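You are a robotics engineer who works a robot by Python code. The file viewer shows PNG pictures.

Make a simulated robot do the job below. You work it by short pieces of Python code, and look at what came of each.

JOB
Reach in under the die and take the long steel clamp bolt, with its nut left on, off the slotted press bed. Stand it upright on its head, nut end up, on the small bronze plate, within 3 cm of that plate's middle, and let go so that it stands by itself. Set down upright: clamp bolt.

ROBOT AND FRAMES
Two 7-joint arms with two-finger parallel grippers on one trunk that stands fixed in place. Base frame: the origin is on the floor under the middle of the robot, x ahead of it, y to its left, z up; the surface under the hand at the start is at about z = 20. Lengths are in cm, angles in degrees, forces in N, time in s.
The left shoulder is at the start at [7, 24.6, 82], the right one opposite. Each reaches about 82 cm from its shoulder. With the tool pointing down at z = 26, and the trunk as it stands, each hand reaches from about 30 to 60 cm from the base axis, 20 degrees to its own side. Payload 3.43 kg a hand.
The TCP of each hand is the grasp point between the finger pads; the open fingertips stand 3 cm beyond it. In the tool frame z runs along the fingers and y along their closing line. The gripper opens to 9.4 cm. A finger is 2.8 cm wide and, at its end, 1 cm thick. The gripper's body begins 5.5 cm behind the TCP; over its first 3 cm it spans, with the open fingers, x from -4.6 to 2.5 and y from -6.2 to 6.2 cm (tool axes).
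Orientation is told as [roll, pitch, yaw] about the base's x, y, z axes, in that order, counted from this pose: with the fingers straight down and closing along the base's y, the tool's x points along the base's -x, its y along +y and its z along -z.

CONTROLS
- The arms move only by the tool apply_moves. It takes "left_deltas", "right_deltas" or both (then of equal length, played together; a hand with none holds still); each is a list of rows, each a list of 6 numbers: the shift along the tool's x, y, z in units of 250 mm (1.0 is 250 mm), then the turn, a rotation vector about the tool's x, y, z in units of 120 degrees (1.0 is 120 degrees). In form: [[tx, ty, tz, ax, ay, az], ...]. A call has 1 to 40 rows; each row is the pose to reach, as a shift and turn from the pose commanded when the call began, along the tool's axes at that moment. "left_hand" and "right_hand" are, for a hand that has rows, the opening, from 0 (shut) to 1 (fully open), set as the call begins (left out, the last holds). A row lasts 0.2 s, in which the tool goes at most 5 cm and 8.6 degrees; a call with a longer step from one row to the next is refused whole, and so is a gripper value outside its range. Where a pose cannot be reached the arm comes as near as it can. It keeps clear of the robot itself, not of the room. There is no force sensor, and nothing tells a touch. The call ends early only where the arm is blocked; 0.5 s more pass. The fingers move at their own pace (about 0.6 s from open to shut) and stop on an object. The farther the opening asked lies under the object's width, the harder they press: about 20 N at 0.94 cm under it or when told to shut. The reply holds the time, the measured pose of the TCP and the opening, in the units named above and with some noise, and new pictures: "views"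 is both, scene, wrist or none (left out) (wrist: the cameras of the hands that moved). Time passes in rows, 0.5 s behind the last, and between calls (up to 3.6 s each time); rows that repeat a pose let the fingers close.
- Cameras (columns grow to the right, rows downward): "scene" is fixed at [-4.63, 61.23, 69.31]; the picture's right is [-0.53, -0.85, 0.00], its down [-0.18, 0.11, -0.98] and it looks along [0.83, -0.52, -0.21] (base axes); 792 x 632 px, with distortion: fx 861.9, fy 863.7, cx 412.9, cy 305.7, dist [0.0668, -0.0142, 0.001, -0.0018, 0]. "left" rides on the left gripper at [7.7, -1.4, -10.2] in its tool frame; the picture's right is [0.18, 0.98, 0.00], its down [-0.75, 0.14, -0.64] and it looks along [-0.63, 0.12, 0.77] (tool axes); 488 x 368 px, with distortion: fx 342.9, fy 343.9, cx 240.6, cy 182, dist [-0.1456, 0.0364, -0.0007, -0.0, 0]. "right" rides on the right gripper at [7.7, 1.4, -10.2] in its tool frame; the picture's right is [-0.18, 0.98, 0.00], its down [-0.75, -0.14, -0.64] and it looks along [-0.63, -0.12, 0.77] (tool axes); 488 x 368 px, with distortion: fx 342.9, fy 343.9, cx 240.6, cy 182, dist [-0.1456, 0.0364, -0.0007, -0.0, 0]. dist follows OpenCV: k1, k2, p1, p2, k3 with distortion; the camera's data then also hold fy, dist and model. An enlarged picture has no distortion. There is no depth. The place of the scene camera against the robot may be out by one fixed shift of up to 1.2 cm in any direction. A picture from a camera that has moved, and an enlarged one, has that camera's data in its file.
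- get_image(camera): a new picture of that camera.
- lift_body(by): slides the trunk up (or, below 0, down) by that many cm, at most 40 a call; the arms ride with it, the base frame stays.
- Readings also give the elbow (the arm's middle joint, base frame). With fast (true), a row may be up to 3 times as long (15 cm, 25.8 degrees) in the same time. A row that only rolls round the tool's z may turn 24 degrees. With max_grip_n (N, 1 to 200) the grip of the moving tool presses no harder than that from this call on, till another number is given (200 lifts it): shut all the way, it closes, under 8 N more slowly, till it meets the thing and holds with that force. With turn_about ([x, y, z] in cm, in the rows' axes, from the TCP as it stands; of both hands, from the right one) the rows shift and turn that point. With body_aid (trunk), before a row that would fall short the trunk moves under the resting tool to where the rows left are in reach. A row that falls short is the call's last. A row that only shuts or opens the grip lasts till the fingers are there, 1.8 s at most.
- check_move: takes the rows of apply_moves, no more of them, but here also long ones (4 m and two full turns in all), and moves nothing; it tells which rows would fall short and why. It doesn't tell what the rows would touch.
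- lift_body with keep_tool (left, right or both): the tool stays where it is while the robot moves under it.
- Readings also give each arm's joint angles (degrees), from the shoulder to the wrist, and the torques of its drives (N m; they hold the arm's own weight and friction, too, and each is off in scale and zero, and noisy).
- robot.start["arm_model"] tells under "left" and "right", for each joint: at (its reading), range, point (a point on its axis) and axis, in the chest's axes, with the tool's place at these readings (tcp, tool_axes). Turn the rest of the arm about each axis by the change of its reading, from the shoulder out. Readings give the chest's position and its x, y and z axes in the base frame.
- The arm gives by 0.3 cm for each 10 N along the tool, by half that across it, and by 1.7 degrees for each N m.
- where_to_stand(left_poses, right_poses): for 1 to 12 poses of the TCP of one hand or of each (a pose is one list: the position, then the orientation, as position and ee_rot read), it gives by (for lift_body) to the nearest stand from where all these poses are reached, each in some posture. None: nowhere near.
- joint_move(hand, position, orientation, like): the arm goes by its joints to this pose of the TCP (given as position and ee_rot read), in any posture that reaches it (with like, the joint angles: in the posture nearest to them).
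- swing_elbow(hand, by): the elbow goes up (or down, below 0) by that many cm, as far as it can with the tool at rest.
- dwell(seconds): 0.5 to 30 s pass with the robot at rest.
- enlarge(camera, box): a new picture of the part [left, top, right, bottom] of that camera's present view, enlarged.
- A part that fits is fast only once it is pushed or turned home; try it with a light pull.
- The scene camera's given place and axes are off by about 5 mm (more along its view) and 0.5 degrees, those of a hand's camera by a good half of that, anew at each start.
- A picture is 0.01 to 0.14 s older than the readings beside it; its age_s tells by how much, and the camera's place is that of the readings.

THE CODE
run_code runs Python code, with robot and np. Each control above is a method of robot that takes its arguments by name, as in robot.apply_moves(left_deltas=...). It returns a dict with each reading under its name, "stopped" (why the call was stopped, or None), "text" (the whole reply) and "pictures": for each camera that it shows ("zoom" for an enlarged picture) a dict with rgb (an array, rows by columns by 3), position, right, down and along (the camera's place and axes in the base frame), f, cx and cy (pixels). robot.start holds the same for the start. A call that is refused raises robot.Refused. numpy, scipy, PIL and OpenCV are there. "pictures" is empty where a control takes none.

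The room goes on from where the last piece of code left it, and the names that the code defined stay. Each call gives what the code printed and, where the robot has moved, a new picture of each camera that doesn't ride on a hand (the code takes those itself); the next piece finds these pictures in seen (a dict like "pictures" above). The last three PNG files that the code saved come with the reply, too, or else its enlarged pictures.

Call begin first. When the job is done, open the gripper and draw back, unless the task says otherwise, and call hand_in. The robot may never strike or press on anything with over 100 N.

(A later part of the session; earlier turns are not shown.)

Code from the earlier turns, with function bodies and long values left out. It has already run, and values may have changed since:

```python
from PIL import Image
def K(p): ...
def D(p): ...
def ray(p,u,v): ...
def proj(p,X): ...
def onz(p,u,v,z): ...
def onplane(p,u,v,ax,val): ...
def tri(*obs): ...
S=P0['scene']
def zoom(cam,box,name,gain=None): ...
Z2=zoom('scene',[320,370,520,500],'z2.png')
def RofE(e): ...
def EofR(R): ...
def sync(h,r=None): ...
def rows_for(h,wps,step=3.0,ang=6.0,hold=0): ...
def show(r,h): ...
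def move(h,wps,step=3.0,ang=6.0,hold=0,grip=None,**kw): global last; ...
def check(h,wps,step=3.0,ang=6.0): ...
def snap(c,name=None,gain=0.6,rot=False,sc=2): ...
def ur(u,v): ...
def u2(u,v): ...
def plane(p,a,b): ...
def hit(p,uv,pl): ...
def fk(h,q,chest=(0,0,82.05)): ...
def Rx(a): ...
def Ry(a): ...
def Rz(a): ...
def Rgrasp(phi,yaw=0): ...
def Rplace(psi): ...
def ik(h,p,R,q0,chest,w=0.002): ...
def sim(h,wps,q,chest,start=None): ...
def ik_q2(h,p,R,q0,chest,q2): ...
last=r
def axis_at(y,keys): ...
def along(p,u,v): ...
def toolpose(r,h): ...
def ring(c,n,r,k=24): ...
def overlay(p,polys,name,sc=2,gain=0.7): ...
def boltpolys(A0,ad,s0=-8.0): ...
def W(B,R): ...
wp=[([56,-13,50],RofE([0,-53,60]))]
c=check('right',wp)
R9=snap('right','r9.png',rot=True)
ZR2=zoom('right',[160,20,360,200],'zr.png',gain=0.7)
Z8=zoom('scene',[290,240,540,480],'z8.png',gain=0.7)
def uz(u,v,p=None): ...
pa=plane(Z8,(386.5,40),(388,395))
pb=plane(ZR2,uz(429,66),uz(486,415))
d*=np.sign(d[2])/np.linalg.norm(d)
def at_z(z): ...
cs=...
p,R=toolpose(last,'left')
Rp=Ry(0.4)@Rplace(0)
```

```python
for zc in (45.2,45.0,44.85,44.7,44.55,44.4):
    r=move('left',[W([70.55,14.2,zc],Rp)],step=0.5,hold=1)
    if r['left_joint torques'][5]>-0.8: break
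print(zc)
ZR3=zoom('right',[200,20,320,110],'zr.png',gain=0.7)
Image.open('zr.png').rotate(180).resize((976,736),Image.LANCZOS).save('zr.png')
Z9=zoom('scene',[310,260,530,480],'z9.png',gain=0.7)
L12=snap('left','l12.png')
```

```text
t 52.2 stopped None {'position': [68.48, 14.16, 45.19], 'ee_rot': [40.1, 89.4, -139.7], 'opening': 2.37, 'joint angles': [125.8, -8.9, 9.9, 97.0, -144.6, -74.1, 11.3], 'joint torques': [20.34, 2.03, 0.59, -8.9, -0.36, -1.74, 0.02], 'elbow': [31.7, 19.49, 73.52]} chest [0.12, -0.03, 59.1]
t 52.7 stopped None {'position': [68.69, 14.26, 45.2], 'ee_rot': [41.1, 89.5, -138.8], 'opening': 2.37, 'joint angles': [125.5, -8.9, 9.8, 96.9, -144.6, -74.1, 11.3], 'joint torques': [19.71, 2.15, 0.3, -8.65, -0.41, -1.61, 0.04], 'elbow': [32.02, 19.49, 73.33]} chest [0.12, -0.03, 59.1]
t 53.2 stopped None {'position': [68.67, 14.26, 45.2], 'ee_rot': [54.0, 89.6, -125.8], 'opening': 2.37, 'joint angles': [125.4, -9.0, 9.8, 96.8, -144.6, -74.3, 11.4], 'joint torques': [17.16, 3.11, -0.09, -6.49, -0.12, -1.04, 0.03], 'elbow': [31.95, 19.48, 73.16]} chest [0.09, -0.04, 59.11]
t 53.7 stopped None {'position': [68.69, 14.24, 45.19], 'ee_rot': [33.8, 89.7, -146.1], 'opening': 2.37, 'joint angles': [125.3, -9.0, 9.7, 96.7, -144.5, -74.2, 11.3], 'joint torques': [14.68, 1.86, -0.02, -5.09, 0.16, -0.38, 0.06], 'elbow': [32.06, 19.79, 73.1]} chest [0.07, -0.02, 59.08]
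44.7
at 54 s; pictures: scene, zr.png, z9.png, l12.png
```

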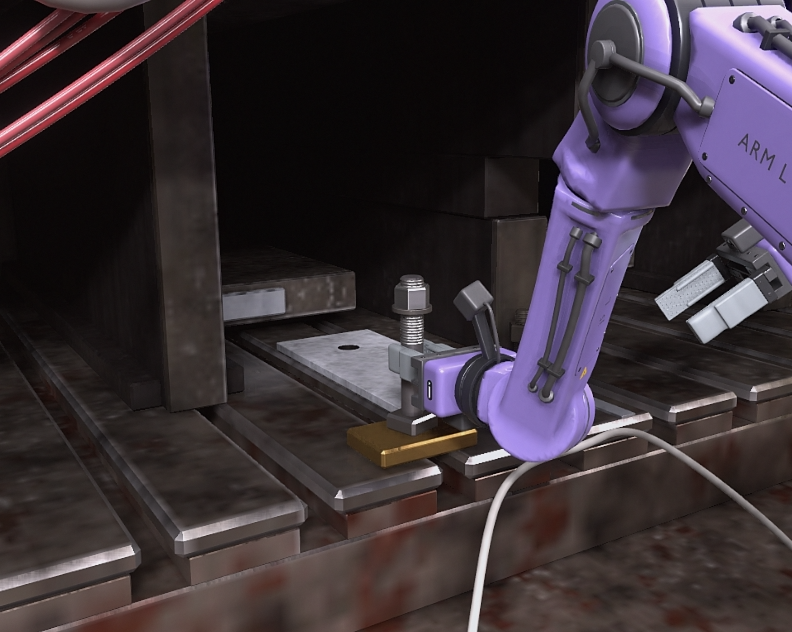

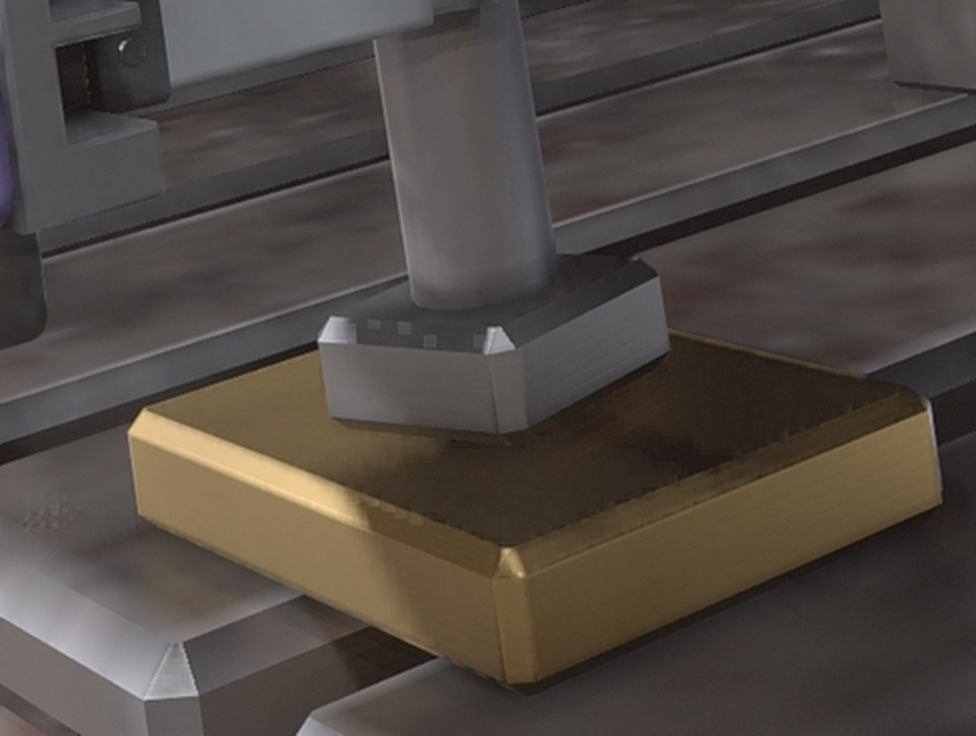

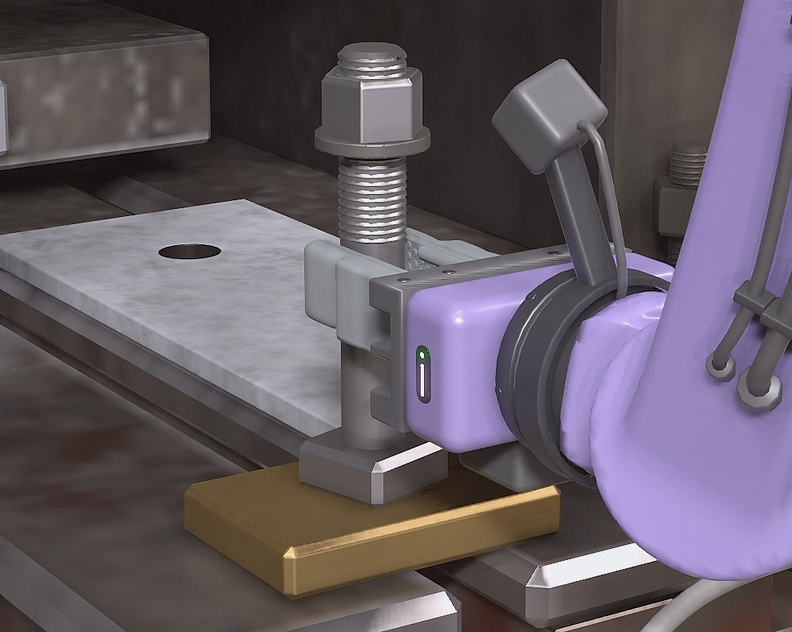

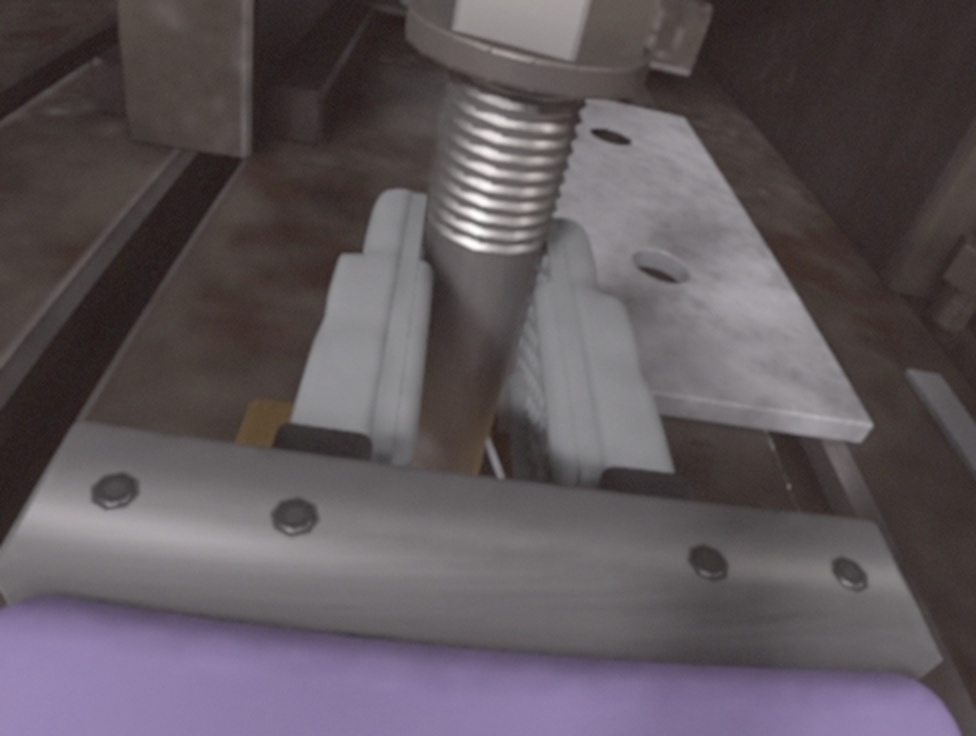

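```python
here=W([70.55,14.2,44.7],Rp)
move('left',[here],hold=3,grip=2.8/9.4)
move('left',[here],hold=3,grip=4.0/9.4)
move('left',[here],hold=3,grip=1.0)
L13=snap('left','l13.png')
R10=snap('right','r10.png',rot=True)
```

```text
t 54.9 stopped None {'position': [68.56, 14.38, 44.67], 'ee_rot': [33.1, 89.7, -146.7], 'opening': 2.76, 'joint angles': [125.0, -9.0, 9.7, 96.7, -144.5, -74.5, 11.5], 'joint torques': [16.22, 2.04, 0.62, -5.57, -0.18, -0.65, 0.02], 'elbow': [32.46, 19.84, 73.12]} chest [0.08, -0.01, 59.07]
t 56.5 stopped None {'position': [68.56, 14.37, 44.65], 'ee_rot': [31.5, 89.7, -148.4], 'opening': 3.98, 'joint angles': [125.0, -9.0, 9.7, 96.6, -144.5, -74.5, 11.5], 'joint torques': [16.37, 2.05, 0.61, -5.69, -0.16, -0.65, 0.01], 'elbow': [32.46, 19.84, 73.12]} chest [0.08, -0.01, 59.07]
t 57.9 stopped None {'position': [68.56, 14.21, 44.73], 'ee_rot': [29.9, 89.5, -149.8], 'opening': 9.36, 'joint angles': [124.8, -9.0, 9.6, 96.5, -144.5, -74.5, 11.5], 'joint torques': [16.5, 2.06, 0.54, -5.59, -0.14, -0.64, 0.01], 'elbow': [31.75, 19.52, 73.13]} chest [0.08, -0.01, 59.07]
at 58 s; pictures: scene, l13.png, r10.png
```

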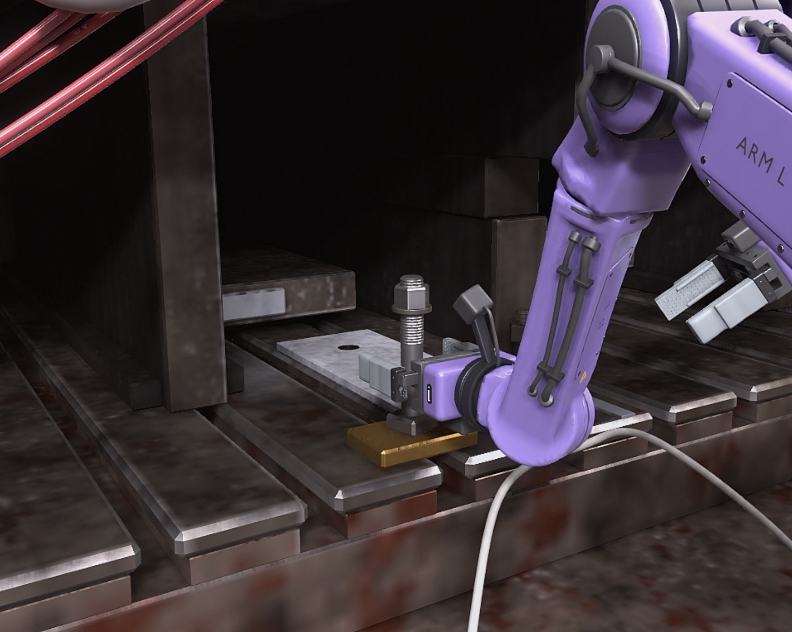

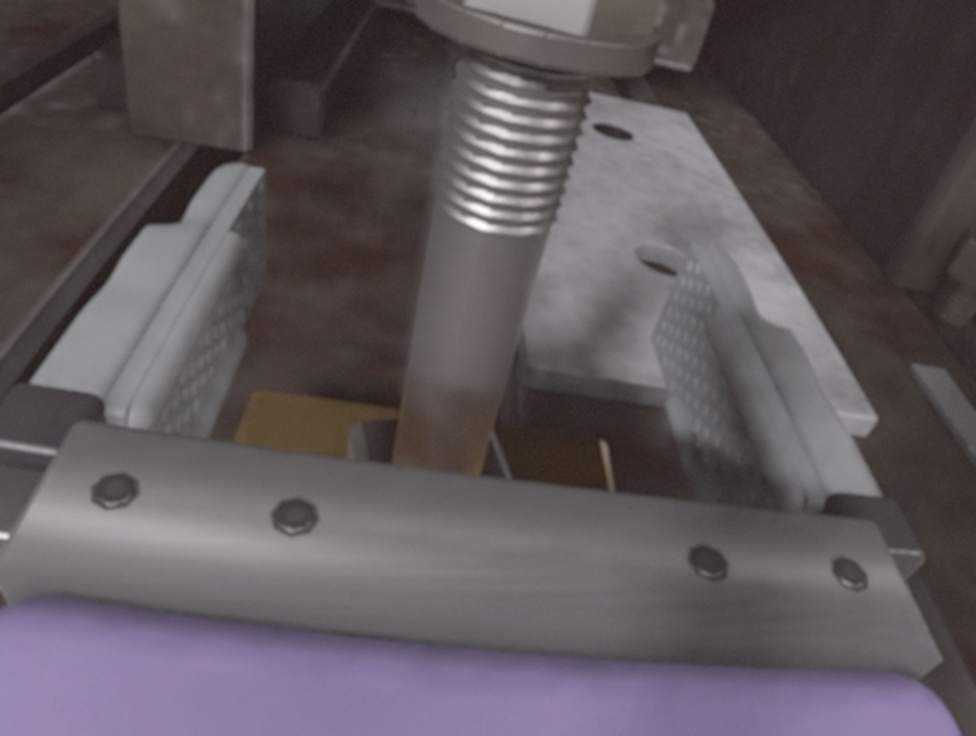

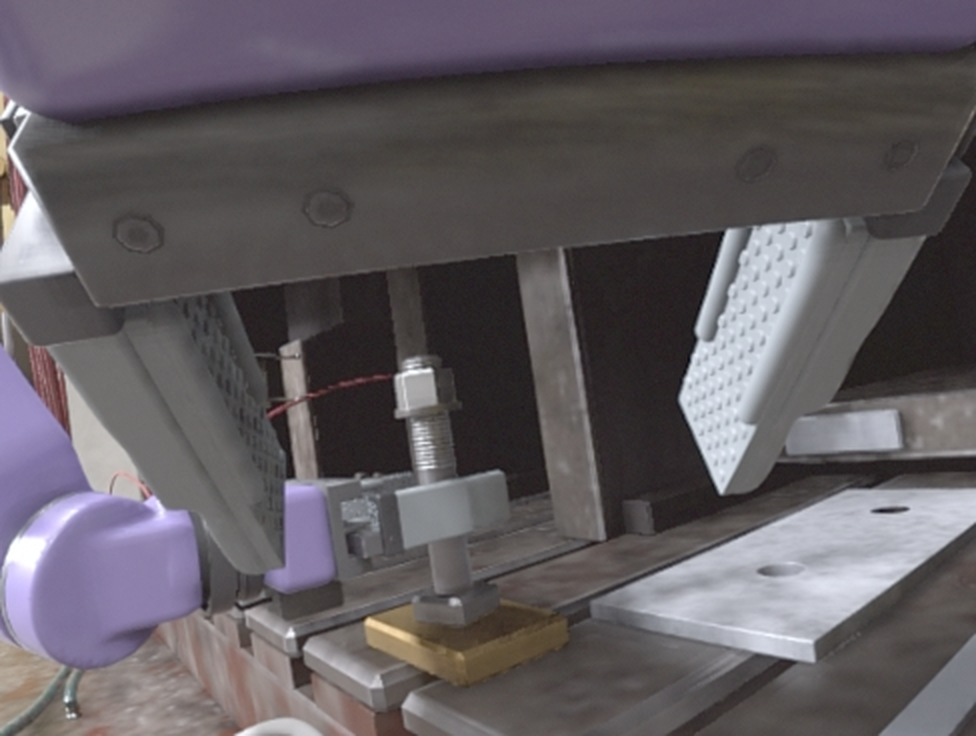

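```python
wp=[([62,14.2,46.5],Rp),([54,17,50],Rp)]
c=check('left',wp,step=1.5)
if 'every row' in c['text']:
    move('left',wp,step=1.5,hold=1)
    r=robot.dwell(seconds=3); last=r
L14=snap('left','l14.png')
ZR4=zoom('right',[160,10,360,200],'zr.png',gain=0.7)
Image.open('zr.png').rotate(180).resize((976,736),Image.LANCZOS).save('zr.png')
Z10=zoom('scene',[290,250,540,480],'z10.png',gain=0.7)
```

```text
every row is in reach
t 60.8 stopped None {'position': [53.94, 17.09, 50.02], 'ee_rot': [26.6, 89.6, -153.3], 'opening': 9.36, 'joint angles': [146.8, -2.5, 14.4, 133.4, -138.5, -92.7, 18.9], 'joint torques': [12.0, 2.29, 1.33, -3.52, -0.05, -0.7, 0.03], 'elbow': [24.96, 22.64, 81.84]} chest [0.08, -0.01, 59.12]
at 64 s; pictures: scene, l14.png, zr.png, z10.png
```

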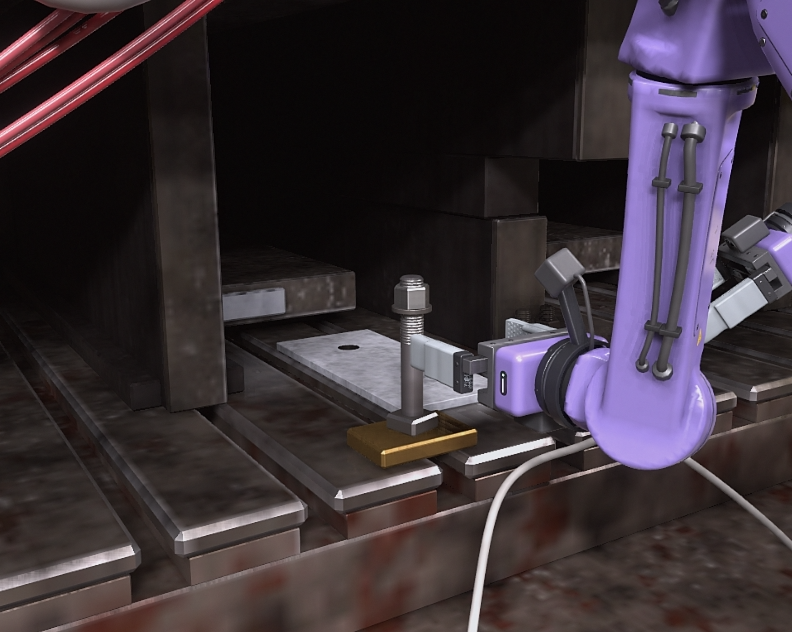

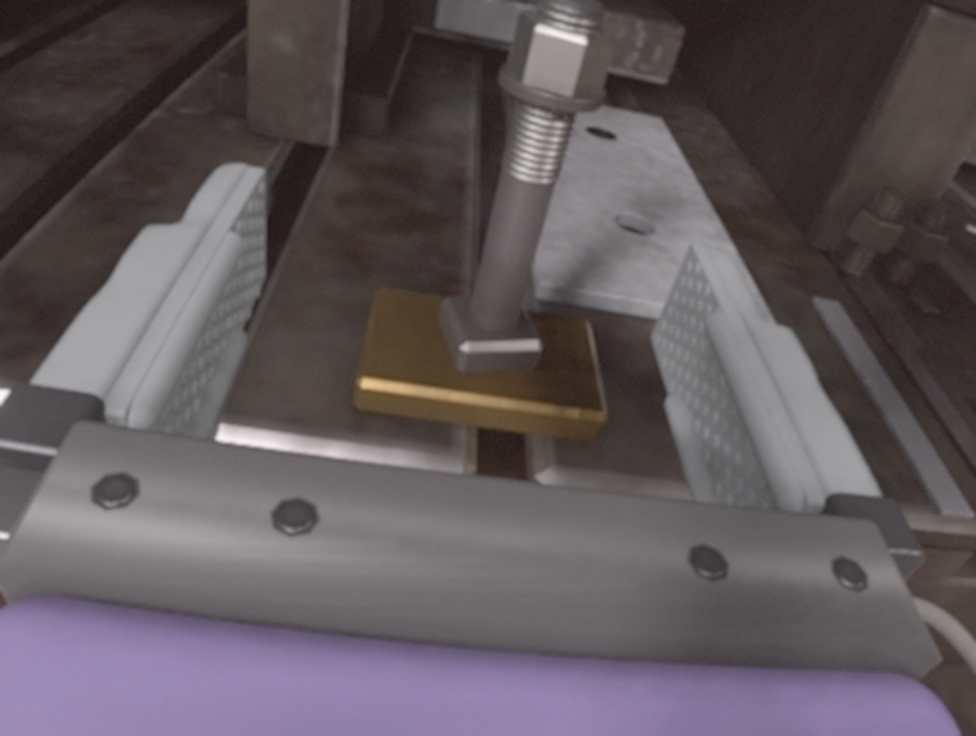

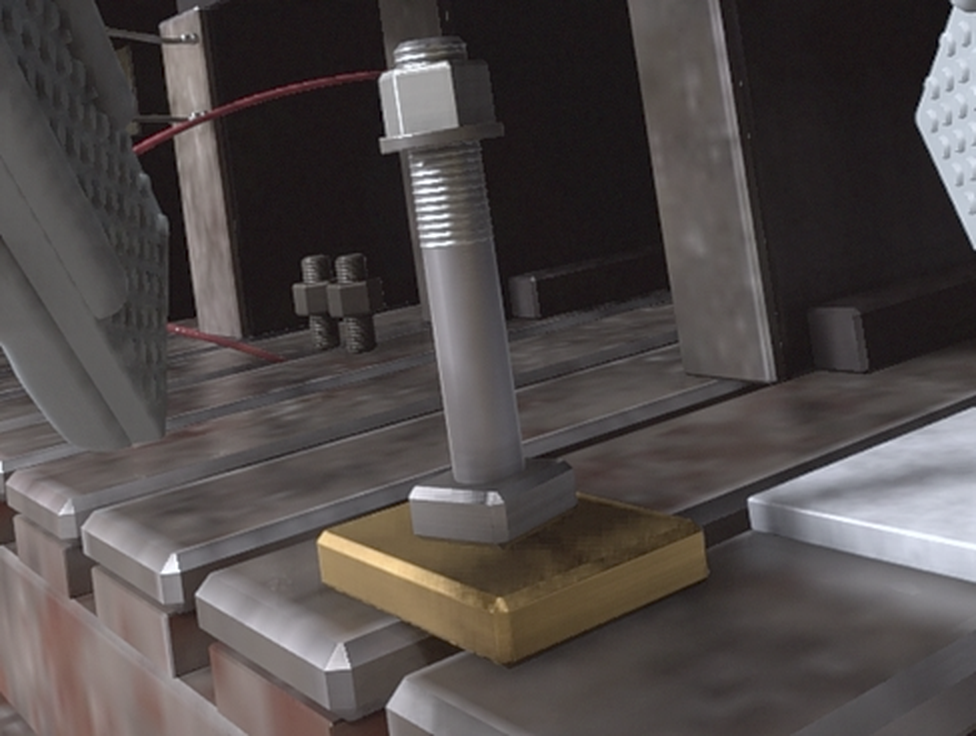

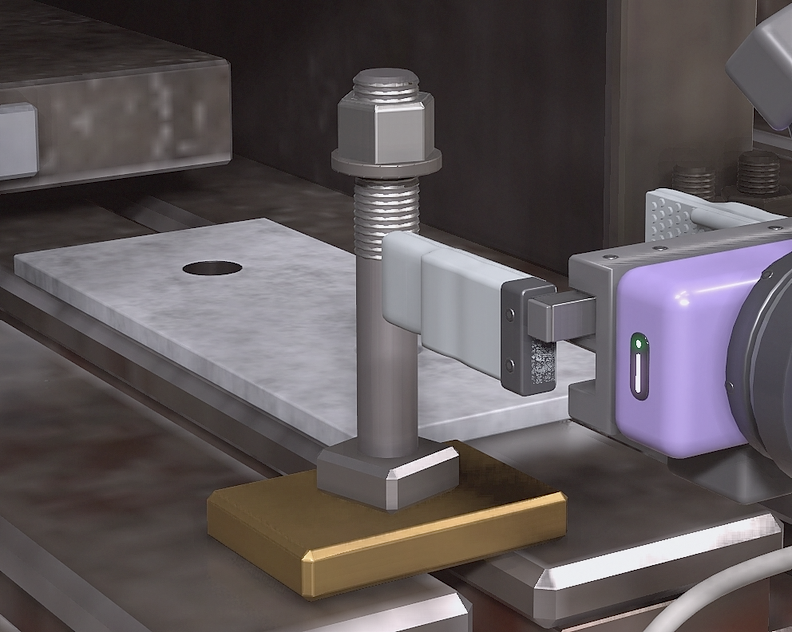

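```python
pa=plane(Z10,(385.5,75),(387.5,445)); pb=plane(ZR4,uz(430,42,ZR4),uz(489,470,ZR4))
d=np.cross(pa[1],pb[1]);d*=np.sign(d[2])/np.linalg.norm(d);print('lean deg',np.degrees(np.arccos(d[2])))
foot=at_z(36.8)
cs=np.array([onz(Z10,u,v,36.8) for u,v in [(214,490),(310,550),(562,492),(455,440)]])
print(foot,cs.mean(0),np.linalg.norm(foot-cs.mean(0)))
print('plate before',np.mean([onz(Z2,u,v,36.8) for u,v in [(116,290),(250,377),(615,292),(464,218)]],0))
```

```text
lean deg 0.5234631017902156
[70.63 13.91 36.8 ] [70.03 14.3  36.8 ] 0.7181778376608646
plate before [69.98 14.31 36.8 ]
at 64 s; pictures: none, as the robot has not moved
```

Request:
hand_in()

```text
Handed in.
```

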